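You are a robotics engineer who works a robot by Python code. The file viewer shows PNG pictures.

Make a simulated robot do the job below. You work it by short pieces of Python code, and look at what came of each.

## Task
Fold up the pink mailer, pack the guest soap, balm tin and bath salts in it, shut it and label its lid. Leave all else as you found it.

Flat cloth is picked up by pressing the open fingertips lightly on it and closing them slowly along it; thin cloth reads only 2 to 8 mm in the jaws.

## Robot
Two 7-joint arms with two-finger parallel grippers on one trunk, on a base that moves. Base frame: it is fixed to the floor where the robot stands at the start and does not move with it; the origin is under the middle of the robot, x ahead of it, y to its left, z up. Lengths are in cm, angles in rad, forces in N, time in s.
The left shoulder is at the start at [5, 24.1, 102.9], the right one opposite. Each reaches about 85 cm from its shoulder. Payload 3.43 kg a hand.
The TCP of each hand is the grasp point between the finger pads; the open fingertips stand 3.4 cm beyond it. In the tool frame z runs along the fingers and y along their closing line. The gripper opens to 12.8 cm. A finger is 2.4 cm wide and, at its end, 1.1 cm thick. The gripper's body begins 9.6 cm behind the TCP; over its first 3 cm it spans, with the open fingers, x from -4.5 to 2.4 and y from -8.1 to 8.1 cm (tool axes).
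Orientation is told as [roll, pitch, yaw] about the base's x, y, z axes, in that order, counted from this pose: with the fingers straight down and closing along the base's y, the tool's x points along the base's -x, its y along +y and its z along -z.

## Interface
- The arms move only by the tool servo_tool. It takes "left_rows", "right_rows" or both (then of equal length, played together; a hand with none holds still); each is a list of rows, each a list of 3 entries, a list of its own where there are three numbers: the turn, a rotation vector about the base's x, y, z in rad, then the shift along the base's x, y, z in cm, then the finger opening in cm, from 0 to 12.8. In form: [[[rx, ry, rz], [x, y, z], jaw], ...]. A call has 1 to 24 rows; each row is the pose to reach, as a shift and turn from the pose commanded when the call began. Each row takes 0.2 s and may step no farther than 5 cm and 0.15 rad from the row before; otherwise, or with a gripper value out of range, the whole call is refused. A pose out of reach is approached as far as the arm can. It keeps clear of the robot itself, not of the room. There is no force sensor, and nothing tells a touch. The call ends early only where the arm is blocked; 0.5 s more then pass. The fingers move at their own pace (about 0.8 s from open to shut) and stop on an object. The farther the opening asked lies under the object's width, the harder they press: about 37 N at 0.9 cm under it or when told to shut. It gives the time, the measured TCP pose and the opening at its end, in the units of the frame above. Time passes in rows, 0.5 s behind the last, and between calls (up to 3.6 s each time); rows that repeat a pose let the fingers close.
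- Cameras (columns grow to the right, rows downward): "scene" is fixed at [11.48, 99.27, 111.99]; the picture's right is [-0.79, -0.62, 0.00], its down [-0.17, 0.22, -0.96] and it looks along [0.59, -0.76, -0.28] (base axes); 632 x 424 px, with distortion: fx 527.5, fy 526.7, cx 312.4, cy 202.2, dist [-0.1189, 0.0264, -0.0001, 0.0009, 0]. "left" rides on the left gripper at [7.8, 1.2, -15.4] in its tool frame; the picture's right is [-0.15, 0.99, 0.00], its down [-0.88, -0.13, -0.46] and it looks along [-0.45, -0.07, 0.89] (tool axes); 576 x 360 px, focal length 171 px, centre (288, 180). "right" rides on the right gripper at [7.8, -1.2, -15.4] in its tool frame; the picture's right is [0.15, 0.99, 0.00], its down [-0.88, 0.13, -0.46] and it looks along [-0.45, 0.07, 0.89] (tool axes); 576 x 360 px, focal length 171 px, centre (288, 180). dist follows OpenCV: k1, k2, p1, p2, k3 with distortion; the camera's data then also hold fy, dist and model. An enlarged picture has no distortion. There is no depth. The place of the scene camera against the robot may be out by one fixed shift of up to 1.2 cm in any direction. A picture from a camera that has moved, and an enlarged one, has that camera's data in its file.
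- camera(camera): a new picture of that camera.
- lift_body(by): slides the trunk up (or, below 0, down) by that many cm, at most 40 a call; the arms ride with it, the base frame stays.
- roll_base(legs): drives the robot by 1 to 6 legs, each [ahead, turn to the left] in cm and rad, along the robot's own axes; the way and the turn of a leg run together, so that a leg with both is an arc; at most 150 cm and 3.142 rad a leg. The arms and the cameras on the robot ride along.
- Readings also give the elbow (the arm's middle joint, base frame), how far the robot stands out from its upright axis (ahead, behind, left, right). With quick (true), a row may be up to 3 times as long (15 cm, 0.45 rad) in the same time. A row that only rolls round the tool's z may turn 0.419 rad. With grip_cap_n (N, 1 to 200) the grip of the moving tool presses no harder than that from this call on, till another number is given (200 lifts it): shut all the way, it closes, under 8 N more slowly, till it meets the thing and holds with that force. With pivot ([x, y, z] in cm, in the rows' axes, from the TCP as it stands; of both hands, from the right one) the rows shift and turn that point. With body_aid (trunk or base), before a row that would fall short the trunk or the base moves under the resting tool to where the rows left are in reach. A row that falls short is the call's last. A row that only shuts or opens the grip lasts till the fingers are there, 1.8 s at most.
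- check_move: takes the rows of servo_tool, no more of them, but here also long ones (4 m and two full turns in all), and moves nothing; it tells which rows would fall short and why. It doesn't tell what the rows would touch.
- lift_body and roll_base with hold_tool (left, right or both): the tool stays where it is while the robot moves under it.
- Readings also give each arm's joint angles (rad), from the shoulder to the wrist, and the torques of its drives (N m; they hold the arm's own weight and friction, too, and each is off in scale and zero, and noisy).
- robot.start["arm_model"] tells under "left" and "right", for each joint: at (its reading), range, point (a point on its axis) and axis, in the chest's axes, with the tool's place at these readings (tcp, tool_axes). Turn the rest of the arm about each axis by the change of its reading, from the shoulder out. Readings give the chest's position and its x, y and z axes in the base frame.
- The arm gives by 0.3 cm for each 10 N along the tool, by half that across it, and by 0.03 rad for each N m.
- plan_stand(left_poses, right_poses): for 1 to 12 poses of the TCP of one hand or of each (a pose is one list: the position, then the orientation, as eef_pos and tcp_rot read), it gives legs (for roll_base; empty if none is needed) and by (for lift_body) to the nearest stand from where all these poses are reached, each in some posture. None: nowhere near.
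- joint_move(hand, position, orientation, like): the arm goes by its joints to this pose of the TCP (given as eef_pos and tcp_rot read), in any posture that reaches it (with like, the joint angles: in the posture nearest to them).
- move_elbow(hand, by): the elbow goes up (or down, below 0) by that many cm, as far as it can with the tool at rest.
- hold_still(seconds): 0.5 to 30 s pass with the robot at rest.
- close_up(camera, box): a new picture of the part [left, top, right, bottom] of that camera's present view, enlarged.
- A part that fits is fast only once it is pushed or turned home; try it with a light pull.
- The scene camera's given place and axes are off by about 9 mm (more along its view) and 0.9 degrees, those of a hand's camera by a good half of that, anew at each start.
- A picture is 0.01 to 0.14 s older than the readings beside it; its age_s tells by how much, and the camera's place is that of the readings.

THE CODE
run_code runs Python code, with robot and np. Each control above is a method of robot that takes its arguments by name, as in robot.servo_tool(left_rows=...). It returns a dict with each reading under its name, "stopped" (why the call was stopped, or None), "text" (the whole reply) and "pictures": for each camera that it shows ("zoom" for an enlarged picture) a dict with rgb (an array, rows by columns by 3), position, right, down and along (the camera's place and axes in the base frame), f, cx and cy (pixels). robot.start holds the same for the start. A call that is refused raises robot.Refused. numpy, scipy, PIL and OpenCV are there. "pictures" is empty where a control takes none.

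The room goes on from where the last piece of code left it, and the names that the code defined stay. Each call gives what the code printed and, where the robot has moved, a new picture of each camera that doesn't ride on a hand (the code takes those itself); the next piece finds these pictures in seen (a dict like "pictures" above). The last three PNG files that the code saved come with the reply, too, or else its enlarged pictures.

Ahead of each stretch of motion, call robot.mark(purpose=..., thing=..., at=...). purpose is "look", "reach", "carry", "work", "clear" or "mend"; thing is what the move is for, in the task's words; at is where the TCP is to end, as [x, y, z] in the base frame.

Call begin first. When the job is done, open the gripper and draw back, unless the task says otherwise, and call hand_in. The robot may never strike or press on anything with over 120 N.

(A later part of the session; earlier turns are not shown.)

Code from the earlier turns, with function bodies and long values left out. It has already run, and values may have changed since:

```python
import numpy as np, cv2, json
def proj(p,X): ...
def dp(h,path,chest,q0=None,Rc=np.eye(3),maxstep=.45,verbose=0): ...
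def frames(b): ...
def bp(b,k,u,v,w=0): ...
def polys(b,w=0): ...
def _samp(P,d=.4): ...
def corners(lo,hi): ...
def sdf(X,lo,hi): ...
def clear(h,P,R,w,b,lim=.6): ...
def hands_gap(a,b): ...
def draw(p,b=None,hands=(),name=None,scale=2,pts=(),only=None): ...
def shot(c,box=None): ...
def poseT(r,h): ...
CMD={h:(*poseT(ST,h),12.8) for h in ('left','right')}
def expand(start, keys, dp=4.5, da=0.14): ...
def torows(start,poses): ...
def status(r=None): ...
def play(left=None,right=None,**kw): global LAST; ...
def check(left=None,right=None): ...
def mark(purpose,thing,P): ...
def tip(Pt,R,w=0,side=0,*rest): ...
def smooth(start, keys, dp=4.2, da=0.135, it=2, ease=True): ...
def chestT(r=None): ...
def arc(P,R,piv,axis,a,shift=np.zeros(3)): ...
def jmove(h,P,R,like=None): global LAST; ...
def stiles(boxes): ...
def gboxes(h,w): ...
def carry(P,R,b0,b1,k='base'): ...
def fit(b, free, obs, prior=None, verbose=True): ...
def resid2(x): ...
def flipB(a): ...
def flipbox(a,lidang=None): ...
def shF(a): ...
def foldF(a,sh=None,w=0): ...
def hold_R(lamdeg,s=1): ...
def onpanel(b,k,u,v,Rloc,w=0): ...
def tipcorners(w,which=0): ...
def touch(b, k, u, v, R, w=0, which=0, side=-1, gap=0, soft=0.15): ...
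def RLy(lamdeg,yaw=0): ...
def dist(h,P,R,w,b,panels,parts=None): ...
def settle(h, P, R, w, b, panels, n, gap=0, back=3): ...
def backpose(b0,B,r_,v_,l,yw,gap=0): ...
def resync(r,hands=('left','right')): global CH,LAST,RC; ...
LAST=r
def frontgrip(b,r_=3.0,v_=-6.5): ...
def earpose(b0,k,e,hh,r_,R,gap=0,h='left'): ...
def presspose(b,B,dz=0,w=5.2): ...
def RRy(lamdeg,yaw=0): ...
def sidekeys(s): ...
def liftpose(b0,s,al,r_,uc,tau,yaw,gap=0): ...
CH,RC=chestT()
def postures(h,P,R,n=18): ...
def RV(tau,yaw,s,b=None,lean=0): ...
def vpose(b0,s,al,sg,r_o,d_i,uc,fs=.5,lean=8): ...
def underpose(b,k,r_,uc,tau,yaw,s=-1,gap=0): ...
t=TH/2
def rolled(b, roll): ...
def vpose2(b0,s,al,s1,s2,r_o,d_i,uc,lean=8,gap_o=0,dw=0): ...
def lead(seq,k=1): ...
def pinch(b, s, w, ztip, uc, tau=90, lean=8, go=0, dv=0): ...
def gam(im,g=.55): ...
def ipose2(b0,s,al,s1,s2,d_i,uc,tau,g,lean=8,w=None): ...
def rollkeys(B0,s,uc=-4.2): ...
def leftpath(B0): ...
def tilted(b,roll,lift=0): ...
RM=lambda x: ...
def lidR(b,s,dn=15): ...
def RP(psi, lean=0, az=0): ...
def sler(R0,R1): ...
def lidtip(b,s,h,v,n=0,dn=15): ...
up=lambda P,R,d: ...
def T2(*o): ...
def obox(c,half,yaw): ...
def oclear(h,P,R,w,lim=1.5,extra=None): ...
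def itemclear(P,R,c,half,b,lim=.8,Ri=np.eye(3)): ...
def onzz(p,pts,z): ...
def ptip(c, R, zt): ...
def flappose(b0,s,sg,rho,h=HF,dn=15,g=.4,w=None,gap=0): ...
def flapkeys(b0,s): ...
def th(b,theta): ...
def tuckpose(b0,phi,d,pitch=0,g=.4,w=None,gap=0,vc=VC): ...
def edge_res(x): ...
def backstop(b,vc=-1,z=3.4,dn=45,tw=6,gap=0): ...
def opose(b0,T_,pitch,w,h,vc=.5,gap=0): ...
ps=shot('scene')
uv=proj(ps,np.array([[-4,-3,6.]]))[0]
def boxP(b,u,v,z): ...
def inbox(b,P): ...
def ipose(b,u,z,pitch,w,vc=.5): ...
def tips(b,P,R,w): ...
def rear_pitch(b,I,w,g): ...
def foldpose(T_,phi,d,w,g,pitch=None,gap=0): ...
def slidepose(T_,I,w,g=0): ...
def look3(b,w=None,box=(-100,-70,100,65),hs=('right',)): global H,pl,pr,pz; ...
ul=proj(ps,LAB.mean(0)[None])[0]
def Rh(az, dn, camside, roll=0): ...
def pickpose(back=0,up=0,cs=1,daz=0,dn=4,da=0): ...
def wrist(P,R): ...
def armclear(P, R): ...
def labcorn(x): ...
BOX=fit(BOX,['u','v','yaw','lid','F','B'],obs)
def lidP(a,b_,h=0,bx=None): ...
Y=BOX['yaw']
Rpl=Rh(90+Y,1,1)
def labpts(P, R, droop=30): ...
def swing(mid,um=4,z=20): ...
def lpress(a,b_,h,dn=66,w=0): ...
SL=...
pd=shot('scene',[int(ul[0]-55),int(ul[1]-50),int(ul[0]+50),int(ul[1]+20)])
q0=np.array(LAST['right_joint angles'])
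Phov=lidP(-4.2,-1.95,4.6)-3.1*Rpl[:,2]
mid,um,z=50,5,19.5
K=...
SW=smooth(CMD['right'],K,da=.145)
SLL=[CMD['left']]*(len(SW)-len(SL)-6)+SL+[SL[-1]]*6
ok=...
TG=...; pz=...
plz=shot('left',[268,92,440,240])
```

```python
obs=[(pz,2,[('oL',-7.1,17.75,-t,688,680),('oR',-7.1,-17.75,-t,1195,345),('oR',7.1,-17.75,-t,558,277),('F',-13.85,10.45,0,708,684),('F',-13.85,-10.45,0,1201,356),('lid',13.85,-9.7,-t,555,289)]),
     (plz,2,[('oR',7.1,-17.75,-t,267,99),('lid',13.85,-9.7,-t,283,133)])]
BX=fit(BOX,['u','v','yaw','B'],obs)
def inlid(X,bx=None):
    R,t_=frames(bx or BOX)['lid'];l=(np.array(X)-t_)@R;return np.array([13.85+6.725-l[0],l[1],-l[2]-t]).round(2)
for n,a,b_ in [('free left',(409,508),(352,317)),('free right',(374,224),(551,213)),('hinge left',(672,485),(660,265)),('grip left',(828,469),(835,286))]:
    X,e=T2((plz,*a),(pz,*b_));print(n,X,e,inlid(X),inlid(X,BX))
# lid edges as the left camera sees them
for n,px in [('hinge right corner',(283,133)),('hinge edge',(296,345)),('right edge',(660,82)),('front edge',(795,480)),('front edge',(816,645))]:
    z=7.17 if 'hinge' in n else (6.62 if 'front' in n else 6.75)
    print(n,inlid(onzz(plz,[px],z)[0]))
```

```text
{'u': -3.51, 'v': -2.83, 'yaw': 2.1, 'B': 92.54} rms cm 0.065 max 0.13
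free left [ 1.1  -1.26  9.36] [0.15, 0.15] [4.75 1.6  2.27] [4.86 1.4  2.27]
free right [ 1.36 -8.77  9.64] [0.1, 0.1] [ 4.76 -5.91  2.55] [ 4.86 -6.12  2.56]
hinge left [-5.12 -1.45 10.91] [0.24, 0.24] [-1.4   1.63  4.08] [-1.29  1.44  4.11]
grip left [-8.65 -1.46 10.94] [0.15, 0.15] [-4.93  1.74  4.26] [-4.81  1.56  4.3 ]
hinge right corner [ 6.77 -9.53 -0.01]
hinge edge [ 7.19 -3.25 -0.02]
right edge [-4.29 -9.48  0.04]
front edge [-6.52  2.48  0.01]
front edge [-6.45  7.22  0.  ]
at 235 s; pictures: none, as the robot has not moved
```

```python
Pc,Rc_,_=CMD['right'];lc=inlid(Pc);print(lc)
# label geometry about the finger centre
def chain(rho,d1,d2):
    a=np.radians([rho,rho+d1,rho+d1+d2]);L=np.array([2.55,3.33,3.33]);return (L*np.cos(a)).sum().round(2),(L*np.sin(a)).sum().round(2)
print(chain(0,13.5,3.5),'seen',4.8-lc[0],Pc[2]-9.5,chain(6,13,3.5))
def rlay(a,z,roll,w=0,db=0,dn=.5):
    R=Rh(90+Y,dn,1,roll);P=lidP(a,lc[1]+.27+db,0);P[2]=z;return P,R,w
Rt=rlay(0,0,10)[1];print('free end goes',(-Rt[:,0]).round(2))
```

```text
[-4.2  -5.05  4.65]
(np.float64(8.97), np.float64(1.75)) seen 9.0 1.8627447618096813 (np.float64(8.76), np.float64(2.63))
free end goes [ 0.98  0.03 -0.17]
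at 235 s; pictures: none, as the robot has not moved
```

```python
SR=[rlay(-4.05,10.7,2.5,dn=1.2),rlay(-3.87,10.1,5),rlay(-3.8,9.82,6.5),rlay(-3.66,9.8,13),rlay(-3.47,9.8,20)]
SLf=[lpress(8.0,-1.3,3.5,63),lpress(7.0,-1.5,3.4,65),lpress(5.7,-1.8,2.9,67),lpress(4.5,-1.95,2.2,69),lpress(3.9,-1.95,1.5,70)]
for a,b_ in zip(SLf,SR):print(hands_gap(a,b_),clear('right',*b_,BOX,.8),oclear('right',*b_,1),clear('left',*a,BOX,.8))
check(left=SLf,right=SR)
mark('carry','label: lay it on the lid',SR[-1][0])
play(left=SLf,right=SR);status()
def looklab():
    global plz,pz,TG
    TG=[lidP(a,b_) for a in(-5.0,5.0) for b_ in (-5.72,1.82)]
    c=proj(shot('left'),lidP(0,-2)[None])[0]
    plz=shot('left',[int(c[0]-95),int(max(0,c[1]-85)),int(c[0]+95),int(c[1]+70)]);pz=shot('scene',[int(uv[0]-75),int(uv[1]-55),int(uv[0]+75),int(uv[1]+45)])
    draw(pz,None,name='a.png',pts=TG);draw(plz,BOX,name='b.png',pts=TG,only=['lid'])
looklab()
```

```text
9.5 {} {} {}
8.3 {} {} {}
7.0 {} {} {}
5.5 {'F-:oR': 0.77, 'F-:sR': 0.77, 'F-:iR': 0.77} {} {}
4.7 {'F-:oR': 0.67, 'F-:sR': 0.68, 'F-:iR': 0.68} {} {}
left 5 rows: every row is in reach
right 5 rows: every row is in reach
left P [ 0.5  -4.73 12.23] err [0.09 0.07 0.07] [ 0.004 -0.003  0.002] w 0.0 q [ 1.94  0.26 -2.26  1.53 -0.87  0.76 -0.7 ] m 0.31
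right P [-6.81 -7.96  9.77] err [-0.03 -0.03 -0.03] [ 0.005  0.    -0.002] w 0.04 q [ 1.39  0.61 -2.33  1.5  -2.42 -0.99 -0.78] m 0.24
at 236 s; pictures: scene, a.png, b.png
```

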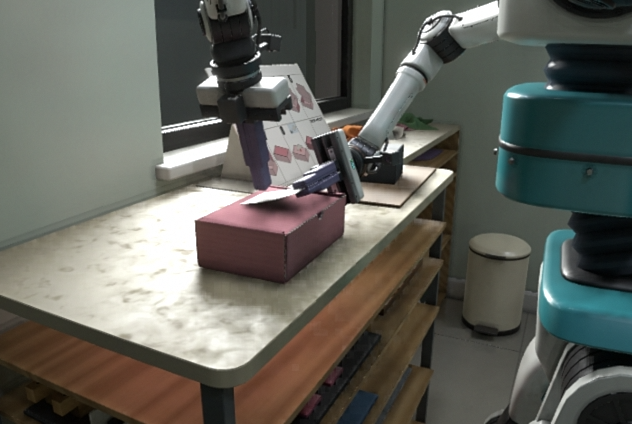

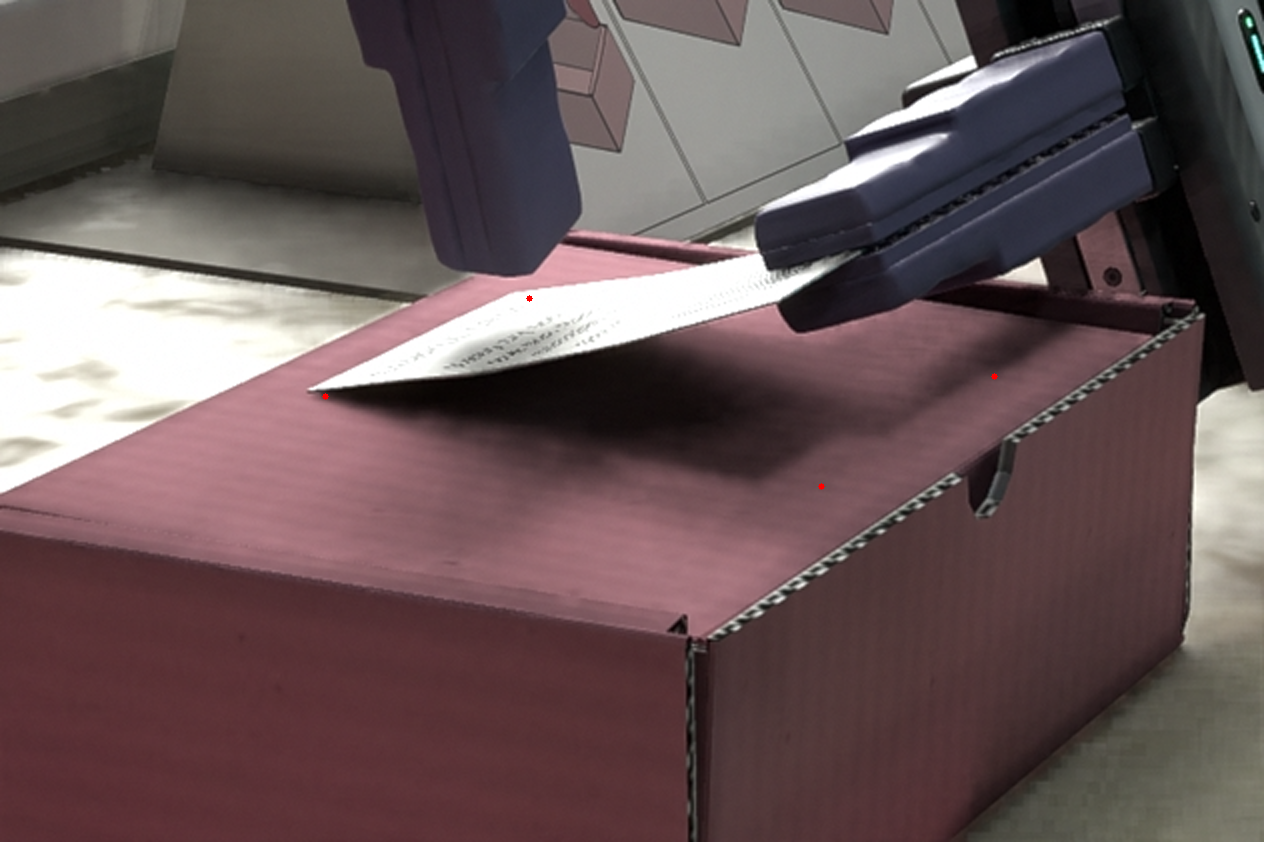

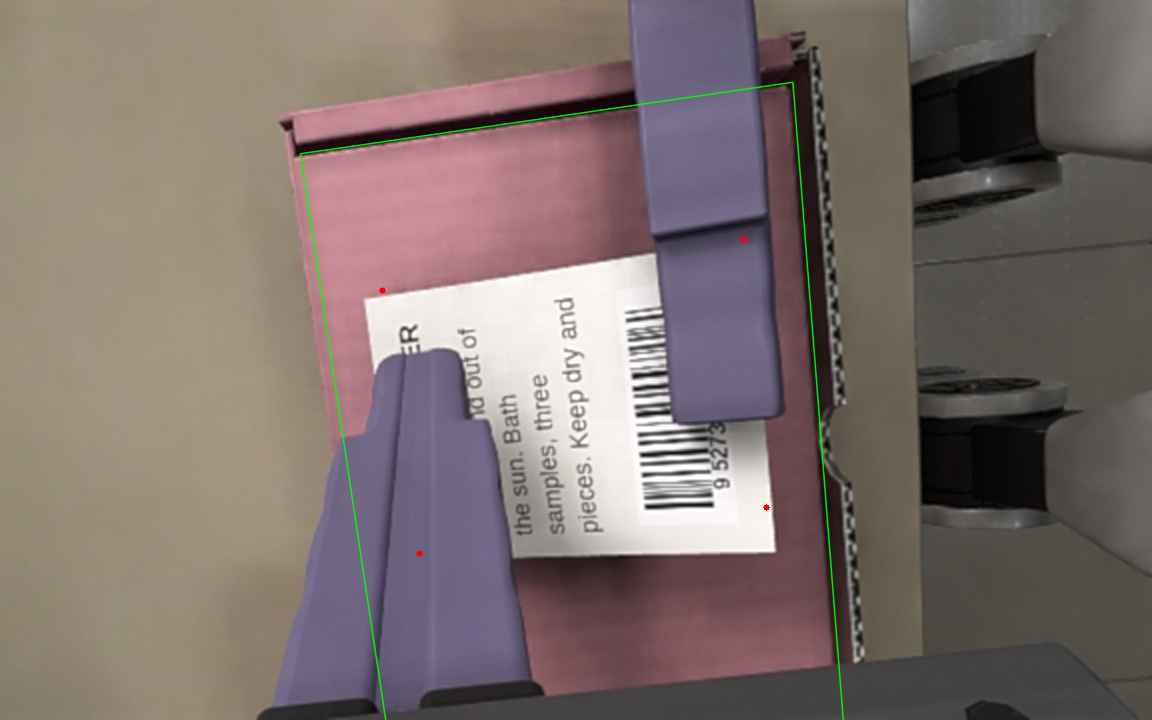

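```python
SR=[rlay(-3.62,9.8,20),rlay(-3.68,9.8,20)]
SLf=[lpress(3.7,-1.95,.8,70),lpress(3.6,-1.95,.3,70),lpress(3.6,-1.95,-.05,70),lpress(3.6,-1.95,-.3,70)]
mark('work','label: press its end on the lid',SLf[-1][0])
play(left=SLf,right=SR);status()
looklab()
```

```text
left P [ 0.16 -4.87 10.79] err [-0.03 -0.06  0.44] [0.002 0.004 0.004] w 0.0 q [ 1.91  0.25 -2.27  1.52 -0.89  0.73 -0.69] m 0.30
right P [-6.94 -7.8   9.88] err [0.05 0.13 0.08] [ 0.001 -0.001 -0.002] w 0.04 q [ 1.39  0.62 -2.33  1.5  -2.42 -0.98 -0.79] m 0.24
at 237 s; pictures: scene, a.png, b.png
```

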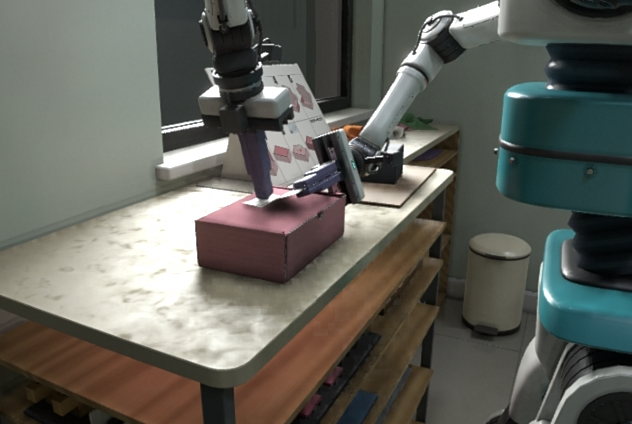

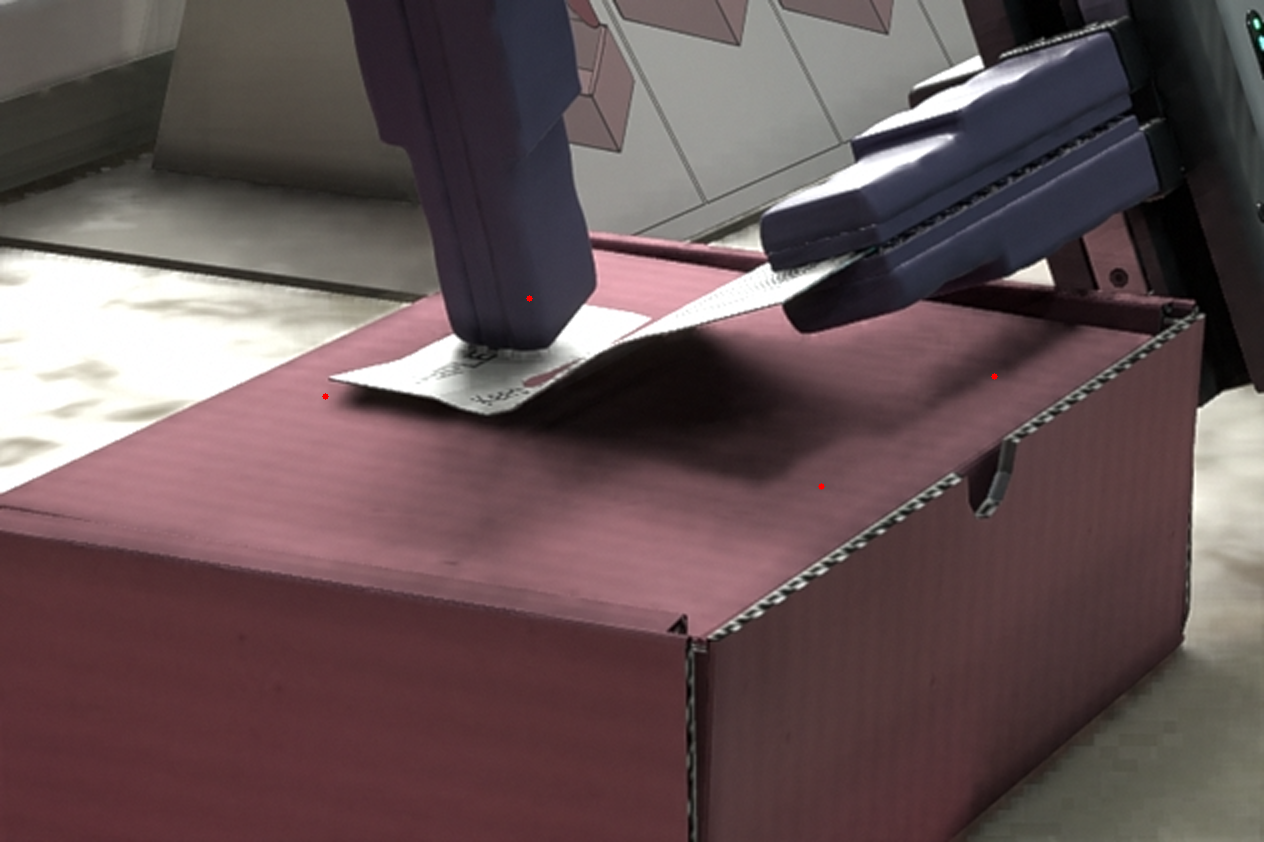

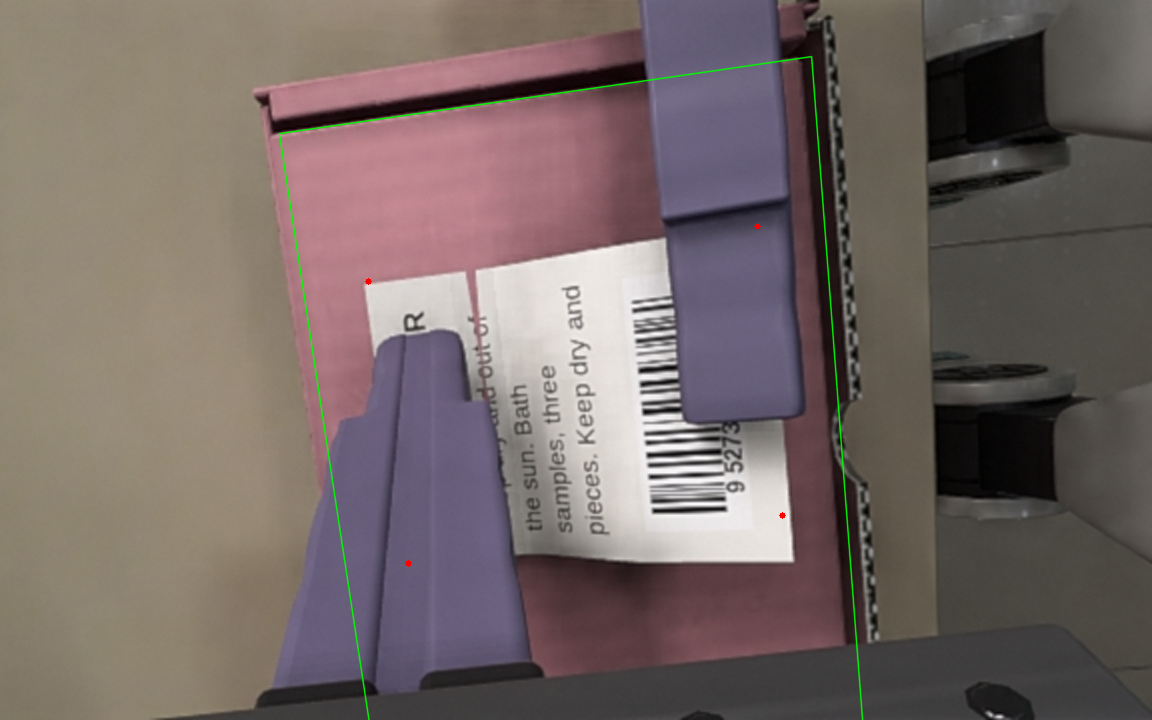

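```python
q0=np.array(LAST['right_joint angles'])
S1=[rlay(-3.68,10.05,20,.8)]
s_=rlay(-3.68,10.1,20,.8)
K=[rlay(-6.2,10.35,18,.8),rlay(-8.6,11.5,14,.8),(np.array([-15,-13,17.]),Rh(88,14,1,8),2),(np.array([-16,-19,23.]),Rh(80,28,1,0),5)]
S2=[s_,rlay(-4.5,10.25,20,.8),rlay(-5.7,10.35,19,.8),rlay(-7.1,10.6,17,.8)];S2+=smooth(S2[-1],K[1:],it=1)
S=S1+S2
for s in S:print(s[0].round(1),round(s[2],1),hands_gap(CMD['left'],s),clear('right',*s,BOX,.7),oclear('right',*s,1.5),wrist(s[0],s[1]).round(0))
print(dp('right',[(s[0],s[1]) for s in S],CH,q0,RC,verbose=3)[0]);check(right=S)
```

```text
[-7.  -7.9 10. ] 0.8 4.0 {'F-:oR': 0.55, 'F-:sR': 0.54, 'F-:iR': 0.54} {} [ -6. -33.  10.]
[-7.  -7.9 10.1] 0.8 4.0 {'F-:oR': 0.6, 'F-:sR': 0.59, 'F-:iR': 0.59} {} [ -6. -33.  10.]
[-7.8 -8.  10.2] 0.8 4.9 {} {} [ -7. -33.  10.]
[-9.  -8.  10.4] 0.8 6.1 {} {} [ -8. -33.  11.]
[-10.4  -8.   10.6] 0.8 7.5 {} {} [-10. -33.  11.]
[-11.9  -8.8  12. ] 0.9 7.8 {} {} [-11. -34.  13.]
[-13.6 -10.8  14.6] 1.5 7.4 {} {} [-14. -36.  18.]
[-14.8 -13.1  17.1] 2.0 8.3 {} {} [-16. -37.  23.]
[-15.4 -15.5  19.5] 3.3 10.0 {} {} [-17. -39.  28.]
[-15.8 -18.   22. ] 4.5 12.3 {} {} [-19. -40.  33.]
[-16. -19.  23.] 5.0 12.5 {} {} [-20. -41.  35.]
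('break', 8)
right 11 rows: right hand would fall short: row 9, 10, 11 (row 9: joint 3, 5 at its end (1 is at the shoulder); short by 1.3 cm and 0.035 rad; another posture of the arm reaches the last pose; with body_aid the robot looks for a place from which the rows are in reach)
at 237 s; pictures: scene
```

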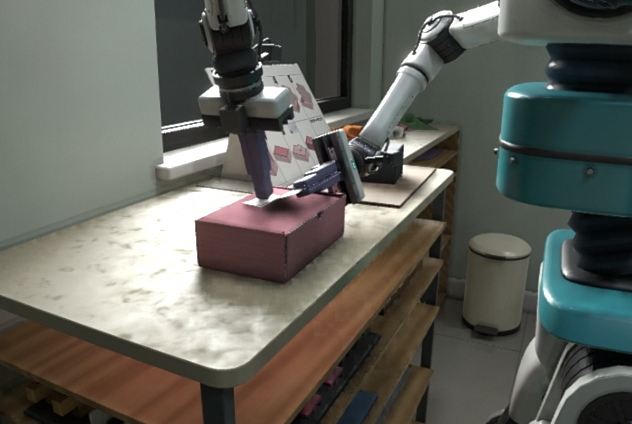

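```python
best=None
for end in [((-12,-20,18.),85,8),((-11,-21,19.),88,10),((-12,-19,17.),90,4),((-10,-22,20.),85,10)]:
    S2=[s_,rlay(-4.5,10.25,20,.8),rlay(-5.7,10.35,19,.8),rlay(-7.1,10.6,17,.8)]
    S2+=smooth(S2[-1],[rlay(-8.4,11.6,15,.8),(np.array([-12.3,-12.5,14.5]),Rh(90,4,1,12),2),(np.array(end[0]),Rh(end[1],end[2],1,8),6)],it=1)
    S=S1+S2;r=dp('right',[(s[0],s[1]) for s in S],CH,q0,RC)[0]
    txt=robot.check_move(right_rows=torows(CMD['right'],S))['text'];print(end,r,txt,[oclear('right',*s,2) for s in S if oclear('right',*s,2)],wrist(*S[-1][:2]).round())
    if best is None and r[0]=='ok' and r[1]>.1 and 'every row' in txt:best=S
if best:
    mark('clear','label',best[-1][0])
    play(right=best);status();looklab()
```

```text
((-12, -20, 18.0), 85, 8) ('ok', 0.07, 2.3) every row is in reach [] [-14. -45.  21.]
((-11, -21, 19.0), 88, 10) ('break', 9) every row is in reach [] [-12. -46.  23.]
((-12, -19, 17.0), 90, 4) ('ok', 0.12, 2.0) every row is in reach [] [-12. -44.  19.]
((-10, -22, 20.0), 85, 10) ('break', 10) right hand would fall short: row 11 (row 11: joint 3, 5 at its end (1 is at the shoulder); short by 0.4 cm and 0.0 rad; another posture of the arm reaches the last pose; with body_aid the robot looks for a place from which the rows are in reach) [] [-12. -47.  24.]
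left P [ 0.17 -4.88 10.78] err [-0.02 -0.07  0.43] [0.002 0.002 0.004] w 0.0 q [ 1.91  0.25 -2.27  1.52 -0.89  0.73 -0.69] m 0.30
right P [-12.01 -18.95  17.14] err [-0.01  0.05  0.14] [-0.003 -0.     0.001] w 5.97 q [ 1.71  1.09 -2.48  1.87 -2.73 -0.94 -0.8 ] m 0.09
at 240 s; pictures: scene, a.png, b.png
```

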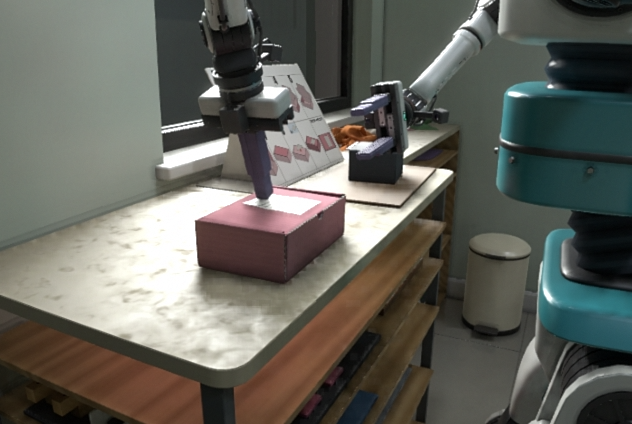

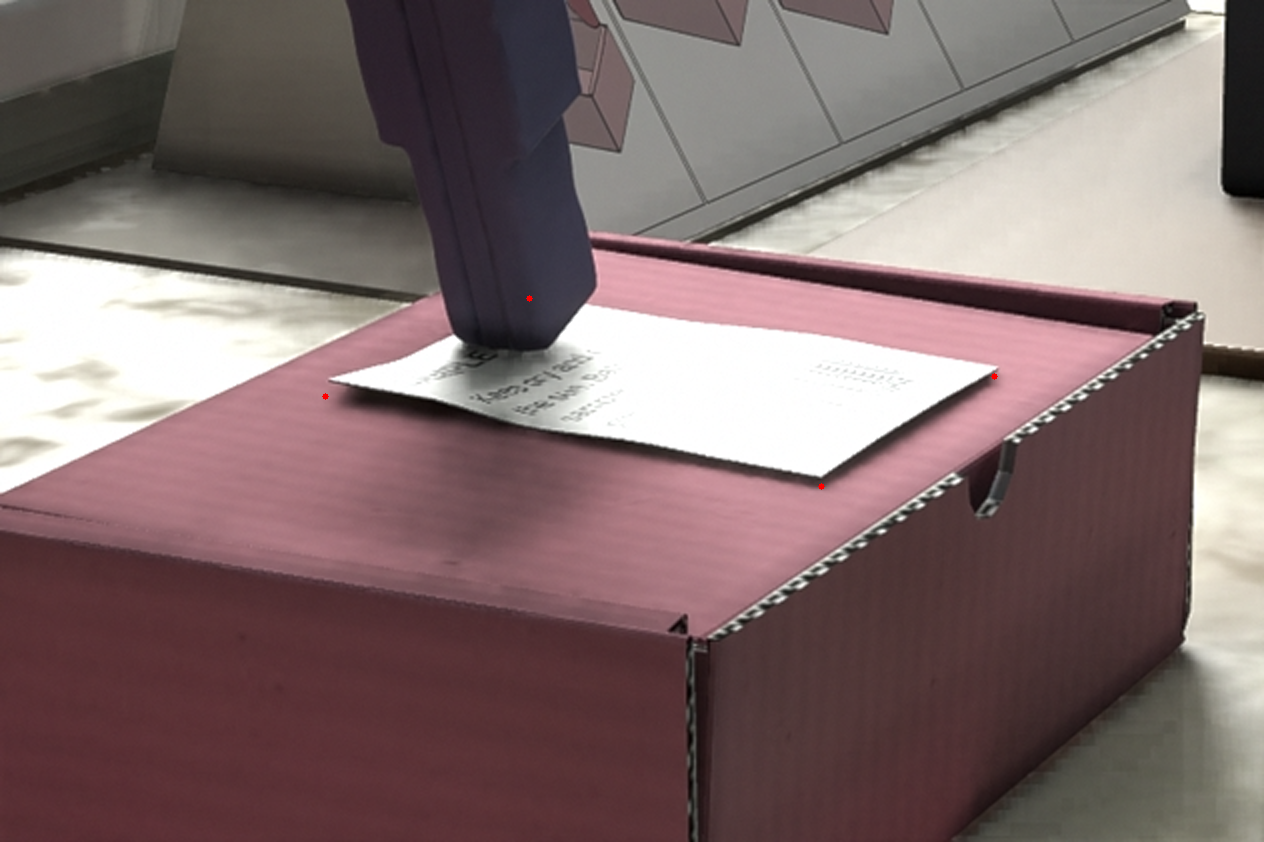

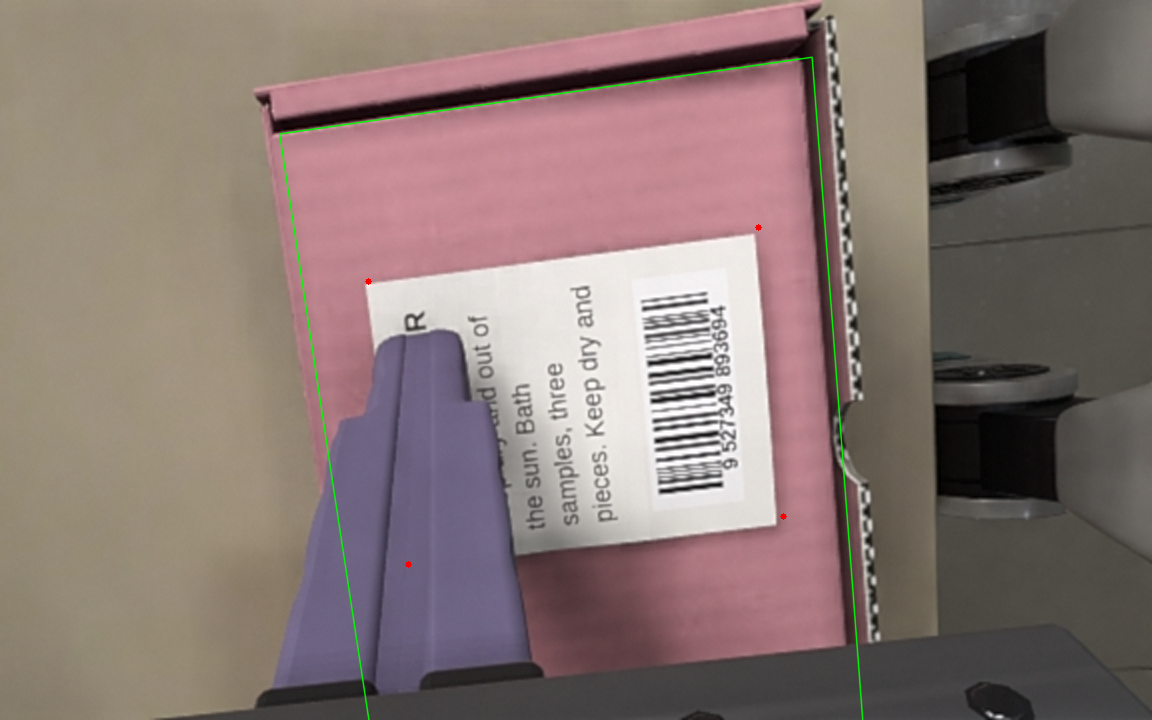

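```python
c=proj(ps,lidP(0,-2)[None])[0]
pz2=shot('scene',[int(c[0]-48),int(c[1]-30),int(c[0]+48),int(c[1]+30)]);draw(pz2,None,name='a.png')
pr=shot('right');c=proj(pr,lidP(0,-2)[None])[0];print(c)
pr2=shot('right',[int(c[0]-45),int(c[1]-40),int(c[0]+45),int(c[1]+40)]);draw(pr2,None,name='b.png');draw(pr,None,name='c.png')
```

```text
[241.21005107 180.67301127]
at 240 s; pictures: a.png, b.png, c.png
```

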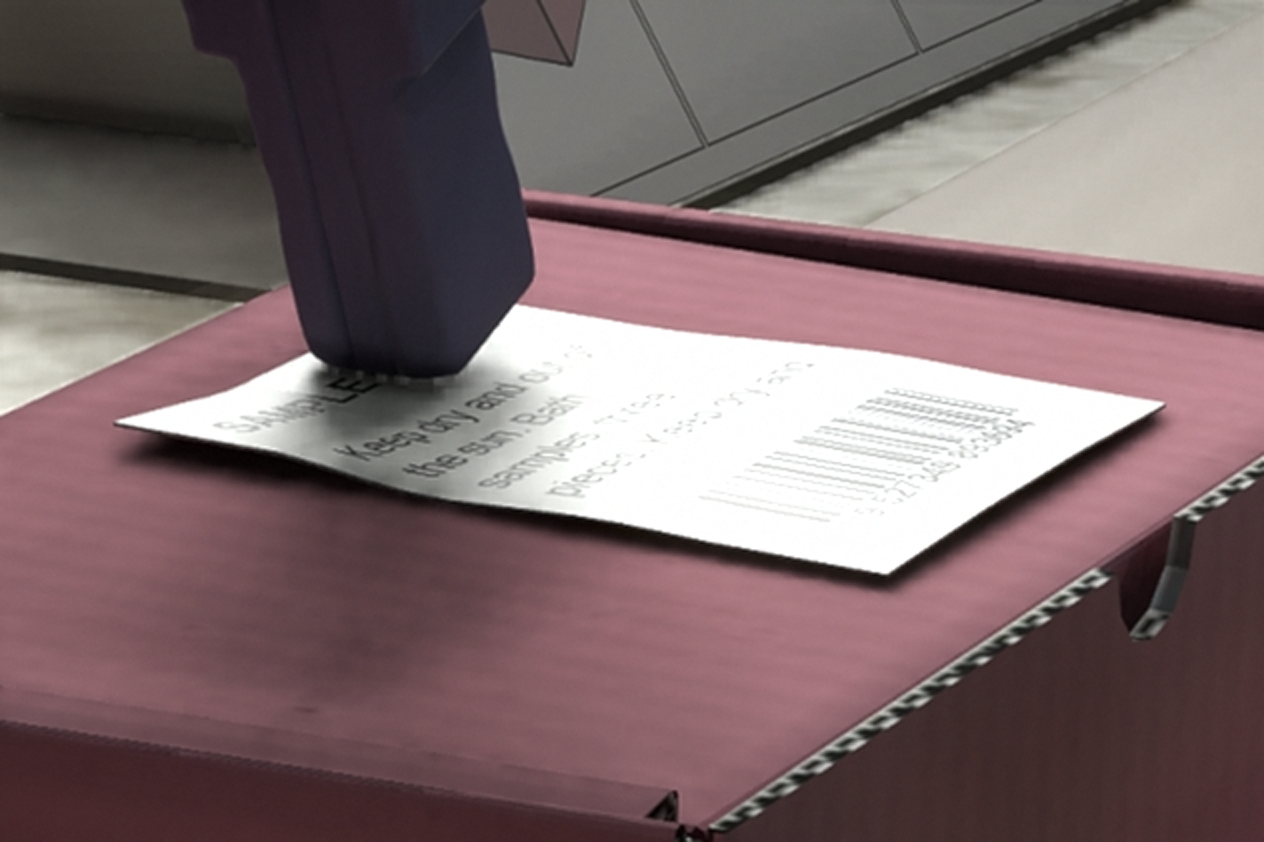

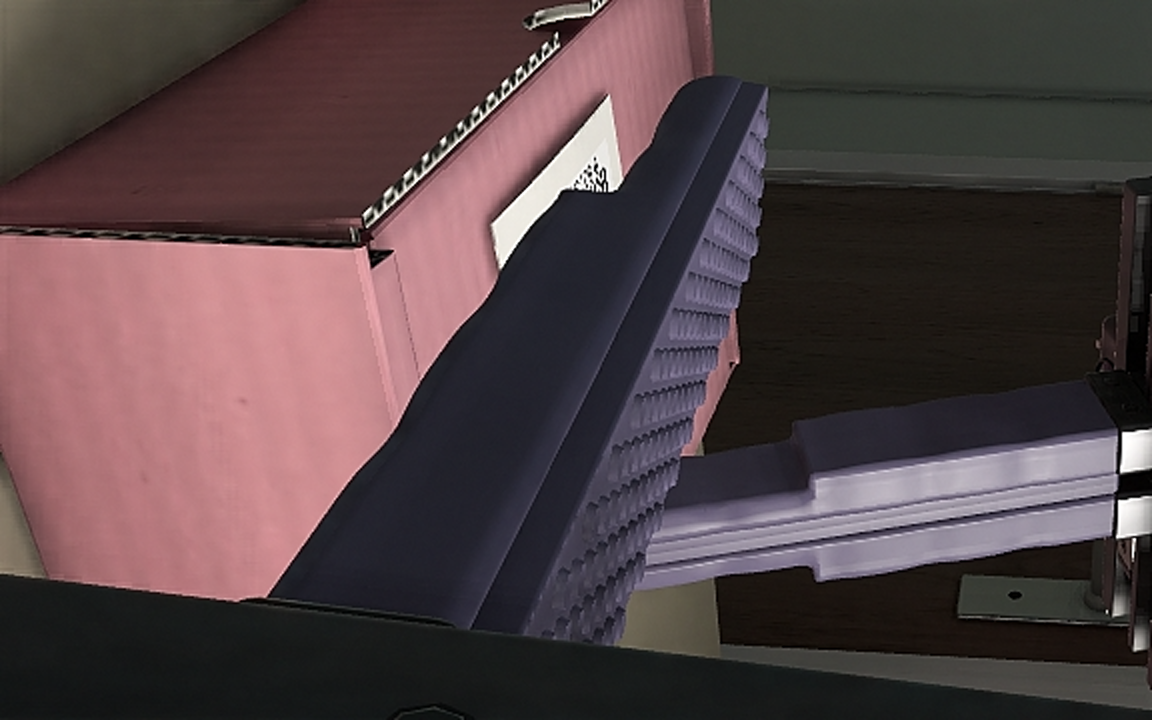

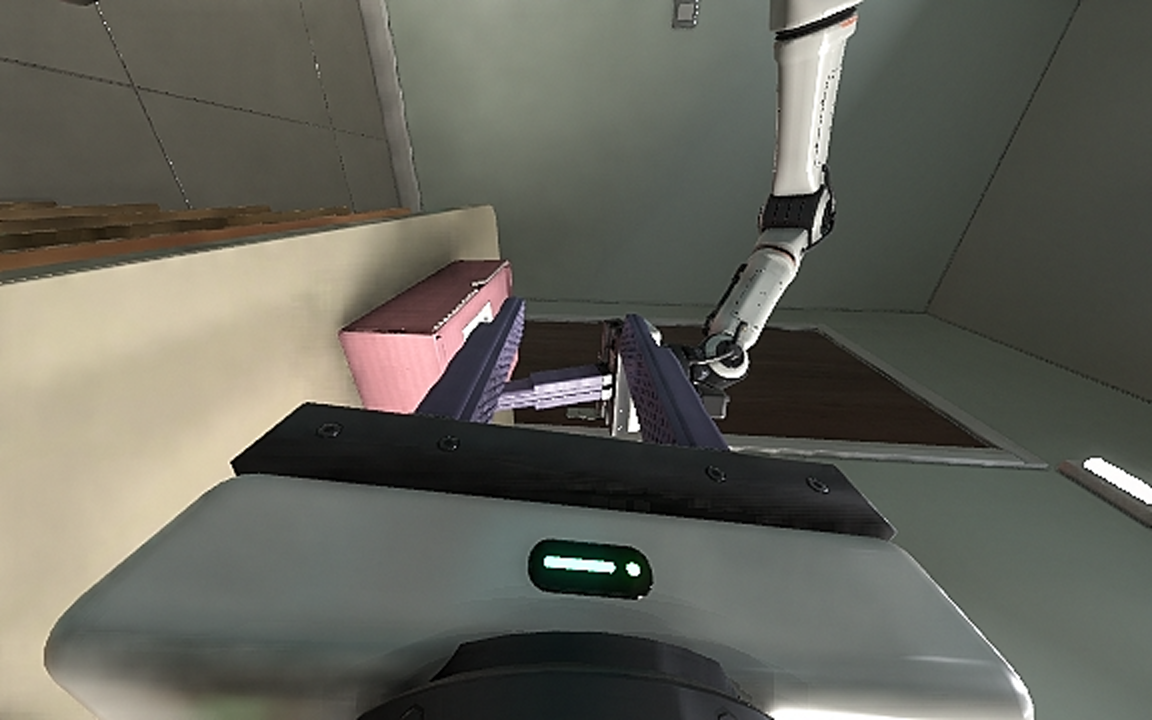

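```python
def dabs(start,pts,depth=.3,h=.8):
    S=[];cur=np.array(start,float)
    for p in pts:
        p=np.array(p,float);d=p-cur
        S+=[lpress(*(cur+d*.06),h*.85,70)]
        if np.linalg.norm(d)>4.4:S+=[lpress(*(cur+d*.5),h*1.4,70)]
        S+=[lpress(*(cur+d*.95),h,70),lpress(*p,-depth+.06,70),lpress(*p,-depth,70)];cur=p
    return S
bc=-1.87
S=dabs((3.6,-1.95),[(.1,bc),(-3.35,bc),(-3.45,bc+2.65)])
print(min(hands_gap(s,CMD['right']) for s in S));check(left=S)
mark('work','label: press it down on the lid',S[-1][0])
play(left=S);status()
c=proj(ps,lidP(0,-2)[None])[0]
pz2=shot('scene',[int(c[0]-48),int(c[1]-30),int(c[0]+48),int(c[1]+30)]);draw(pz2,None,name='a.png')
pl=shot('left');c2=proj(pl,lidP(0,-2)[None])[0];plz=shot('left',[int(c2[0]-95),int(max(0,c2[1]-85)),int(c2[0]+95),int(c2[1]+70)]);draw(plz,None,name='b.png')
```

```text
8.9
left 12 rows: every row is in reach
left P [-6.93 -2.22 10.5 ] err [0.02 0.11 0.45] [-0.001 -0.003  0.003] w 0.0 q [ 1.95  0.42 -2.26  1.87 -1.2   0.66 -0.39] m 0.31
right P [-11.87 -18.95  17.1 ] err [0.13 0.05 0.1 ] [-0.003 -0.     0.001] w 5.97 q [ 1.7   1.09 -2.47  1.87 -2.73 -0.94 -0.8 ] m 0.09
at 243 s; pictures: scene, a.png, b.png
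```

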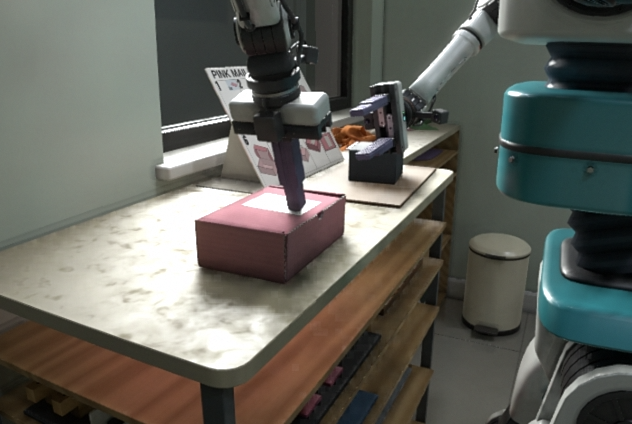

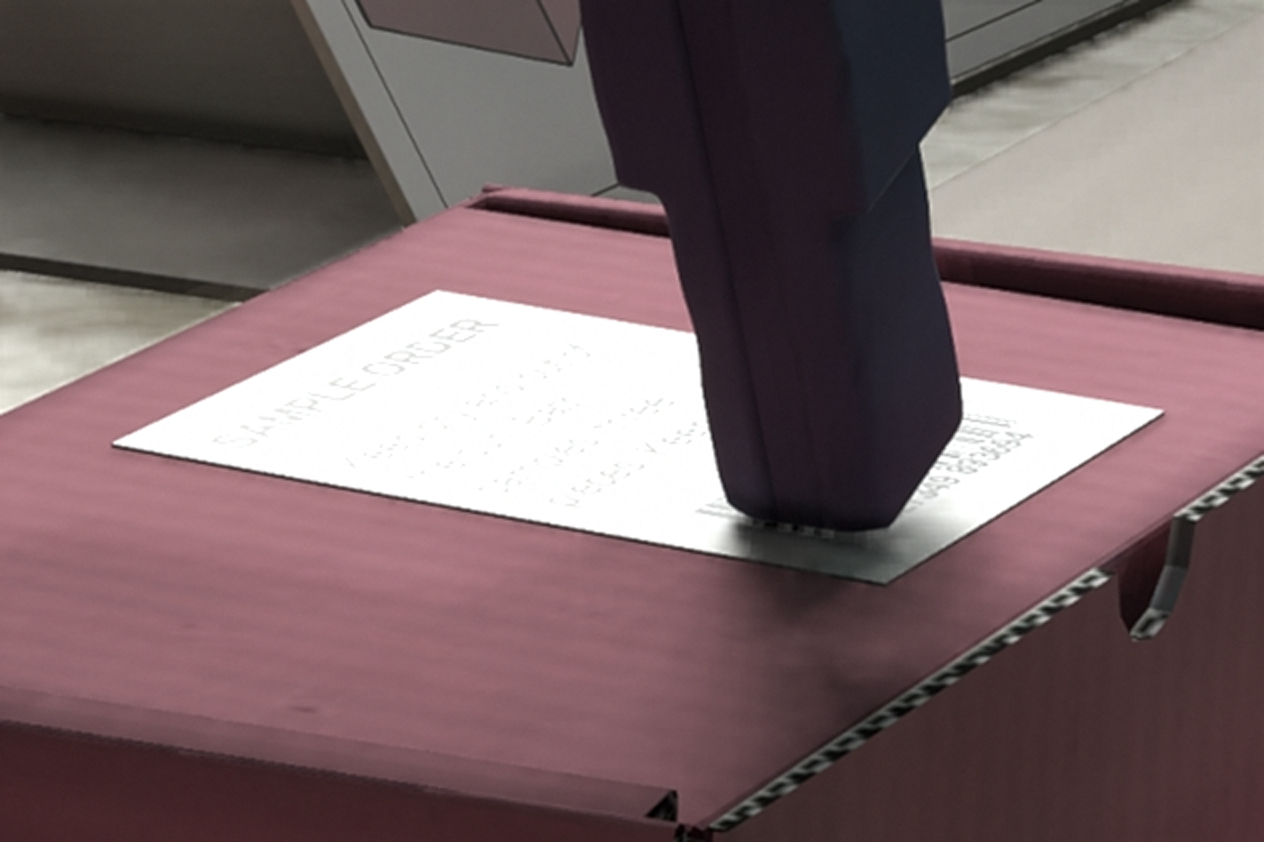

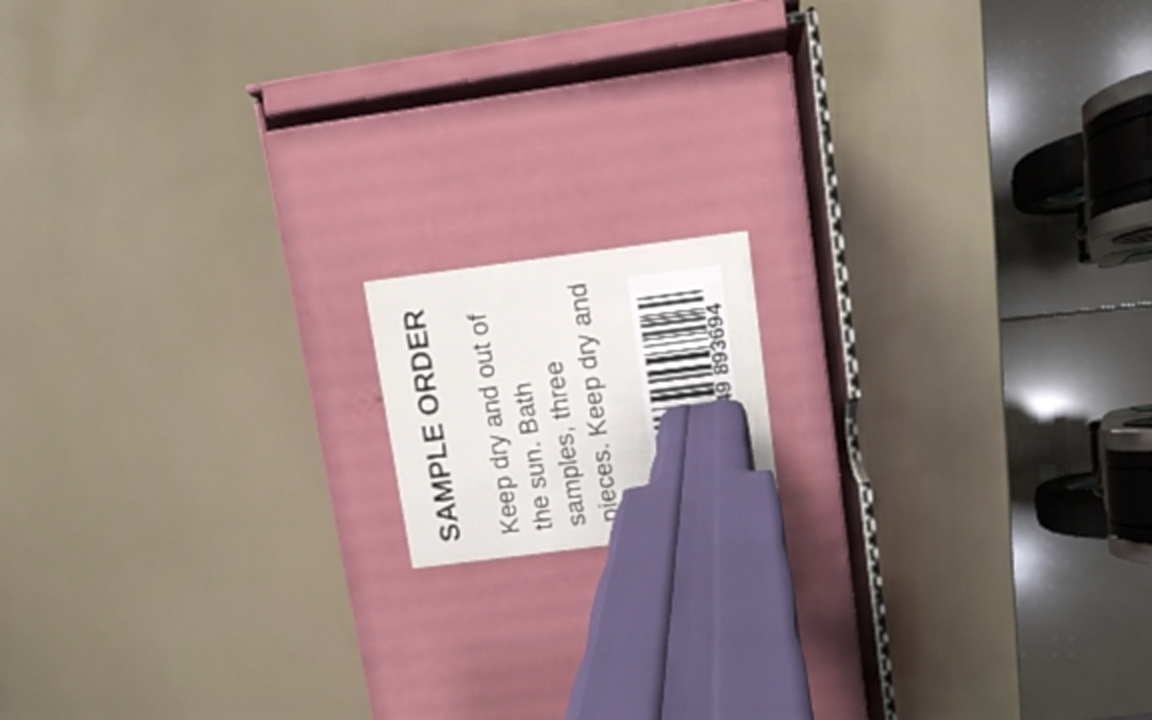

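```python
S=dabs((-3.45,bc+2.65),[(.1,bc+2.65),(3.6,bc+2.65),(3.6,bc-2.6),(.1,bc-2.6),(-3.4,bc-2.6)])
print(len(S),min(hands_gap(s,CMD['right']) for s in S));check(left=S)
mark('work','label: press its edges down',S[-1][0])
play(left=S);status()
pz2=shot('scene',[int(c[0]-48),int(c[1]-30),int(c[0]+48),int(c[1]+30)]);draw(pz2,None,name='c.png')
e0=lpress(-3.4,bc-2.6,.9,70)
SE=[e0]+smooth(e0,[lpress(-3.0,-1.5,7,69,2),lpress(-2,4,14,66,6)],it=1)
print(min(hands_gap(s,CMD['right']) for s in SE));check(left=SE)
mark('clear','pink mailer',SE[-1][0])
play(left=SE);status()
pz=shot('scene',[int(uv[0]-90),int(uv[1]-45),int(uv[0]+80),int(uv[1]+75)]);draw(pz,None,name='a.png')
pl=shot('left');c2=proj(pl,lidP(0,0)[None])[0];print(c2);plz=shot('left',[int(c2[0]-75),int(max(0,c2[1]-65)),int(c2[0]+75),int(c2[1]+65)]);draw(plz,None,name='b.png')
```

```text
21 7.5
left 21 rows: every row is in reach
left P [-6.59 -7.4  10.54] err [0.12 0.18 0.49] [ 0.    -0.006  0.003] w 0.0 q [ 1.94  0.26 -2.22  1.78 -1.16  0.65 -0.32] m 0.34
right P [-11.86 -18.92  17.09] err [0.14 0.08 0.09] [-0.003 -0.     0.001] w 5.97 q [ 1.71  1.09 -2.48  1.88 -2.73 -0.93 -0.79] m 0.09
7.9
left 6 rows: every row is in reach
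left P [-6.43  1.26 24.53] err [-0.21  0.09  0.14] [-0.004 -0.003  0.   ] w 5.98 q [ 2.15  0.66 -2.06  1.9  -0.95  0.97 -0.57] m 0.50
right P [-11.8  -19.    17.02] err [ 0.2  -0.    0.02] [-0.003  0.002  0.001] w 5.97 q [ 1.71  1.09 -2.48  1.87 -2.73 -0.93 -0.8 ] m 0.09
[277.40064403 157.43569309]
at 249 s; pictures: scene, c.png, a.png, b.png
```

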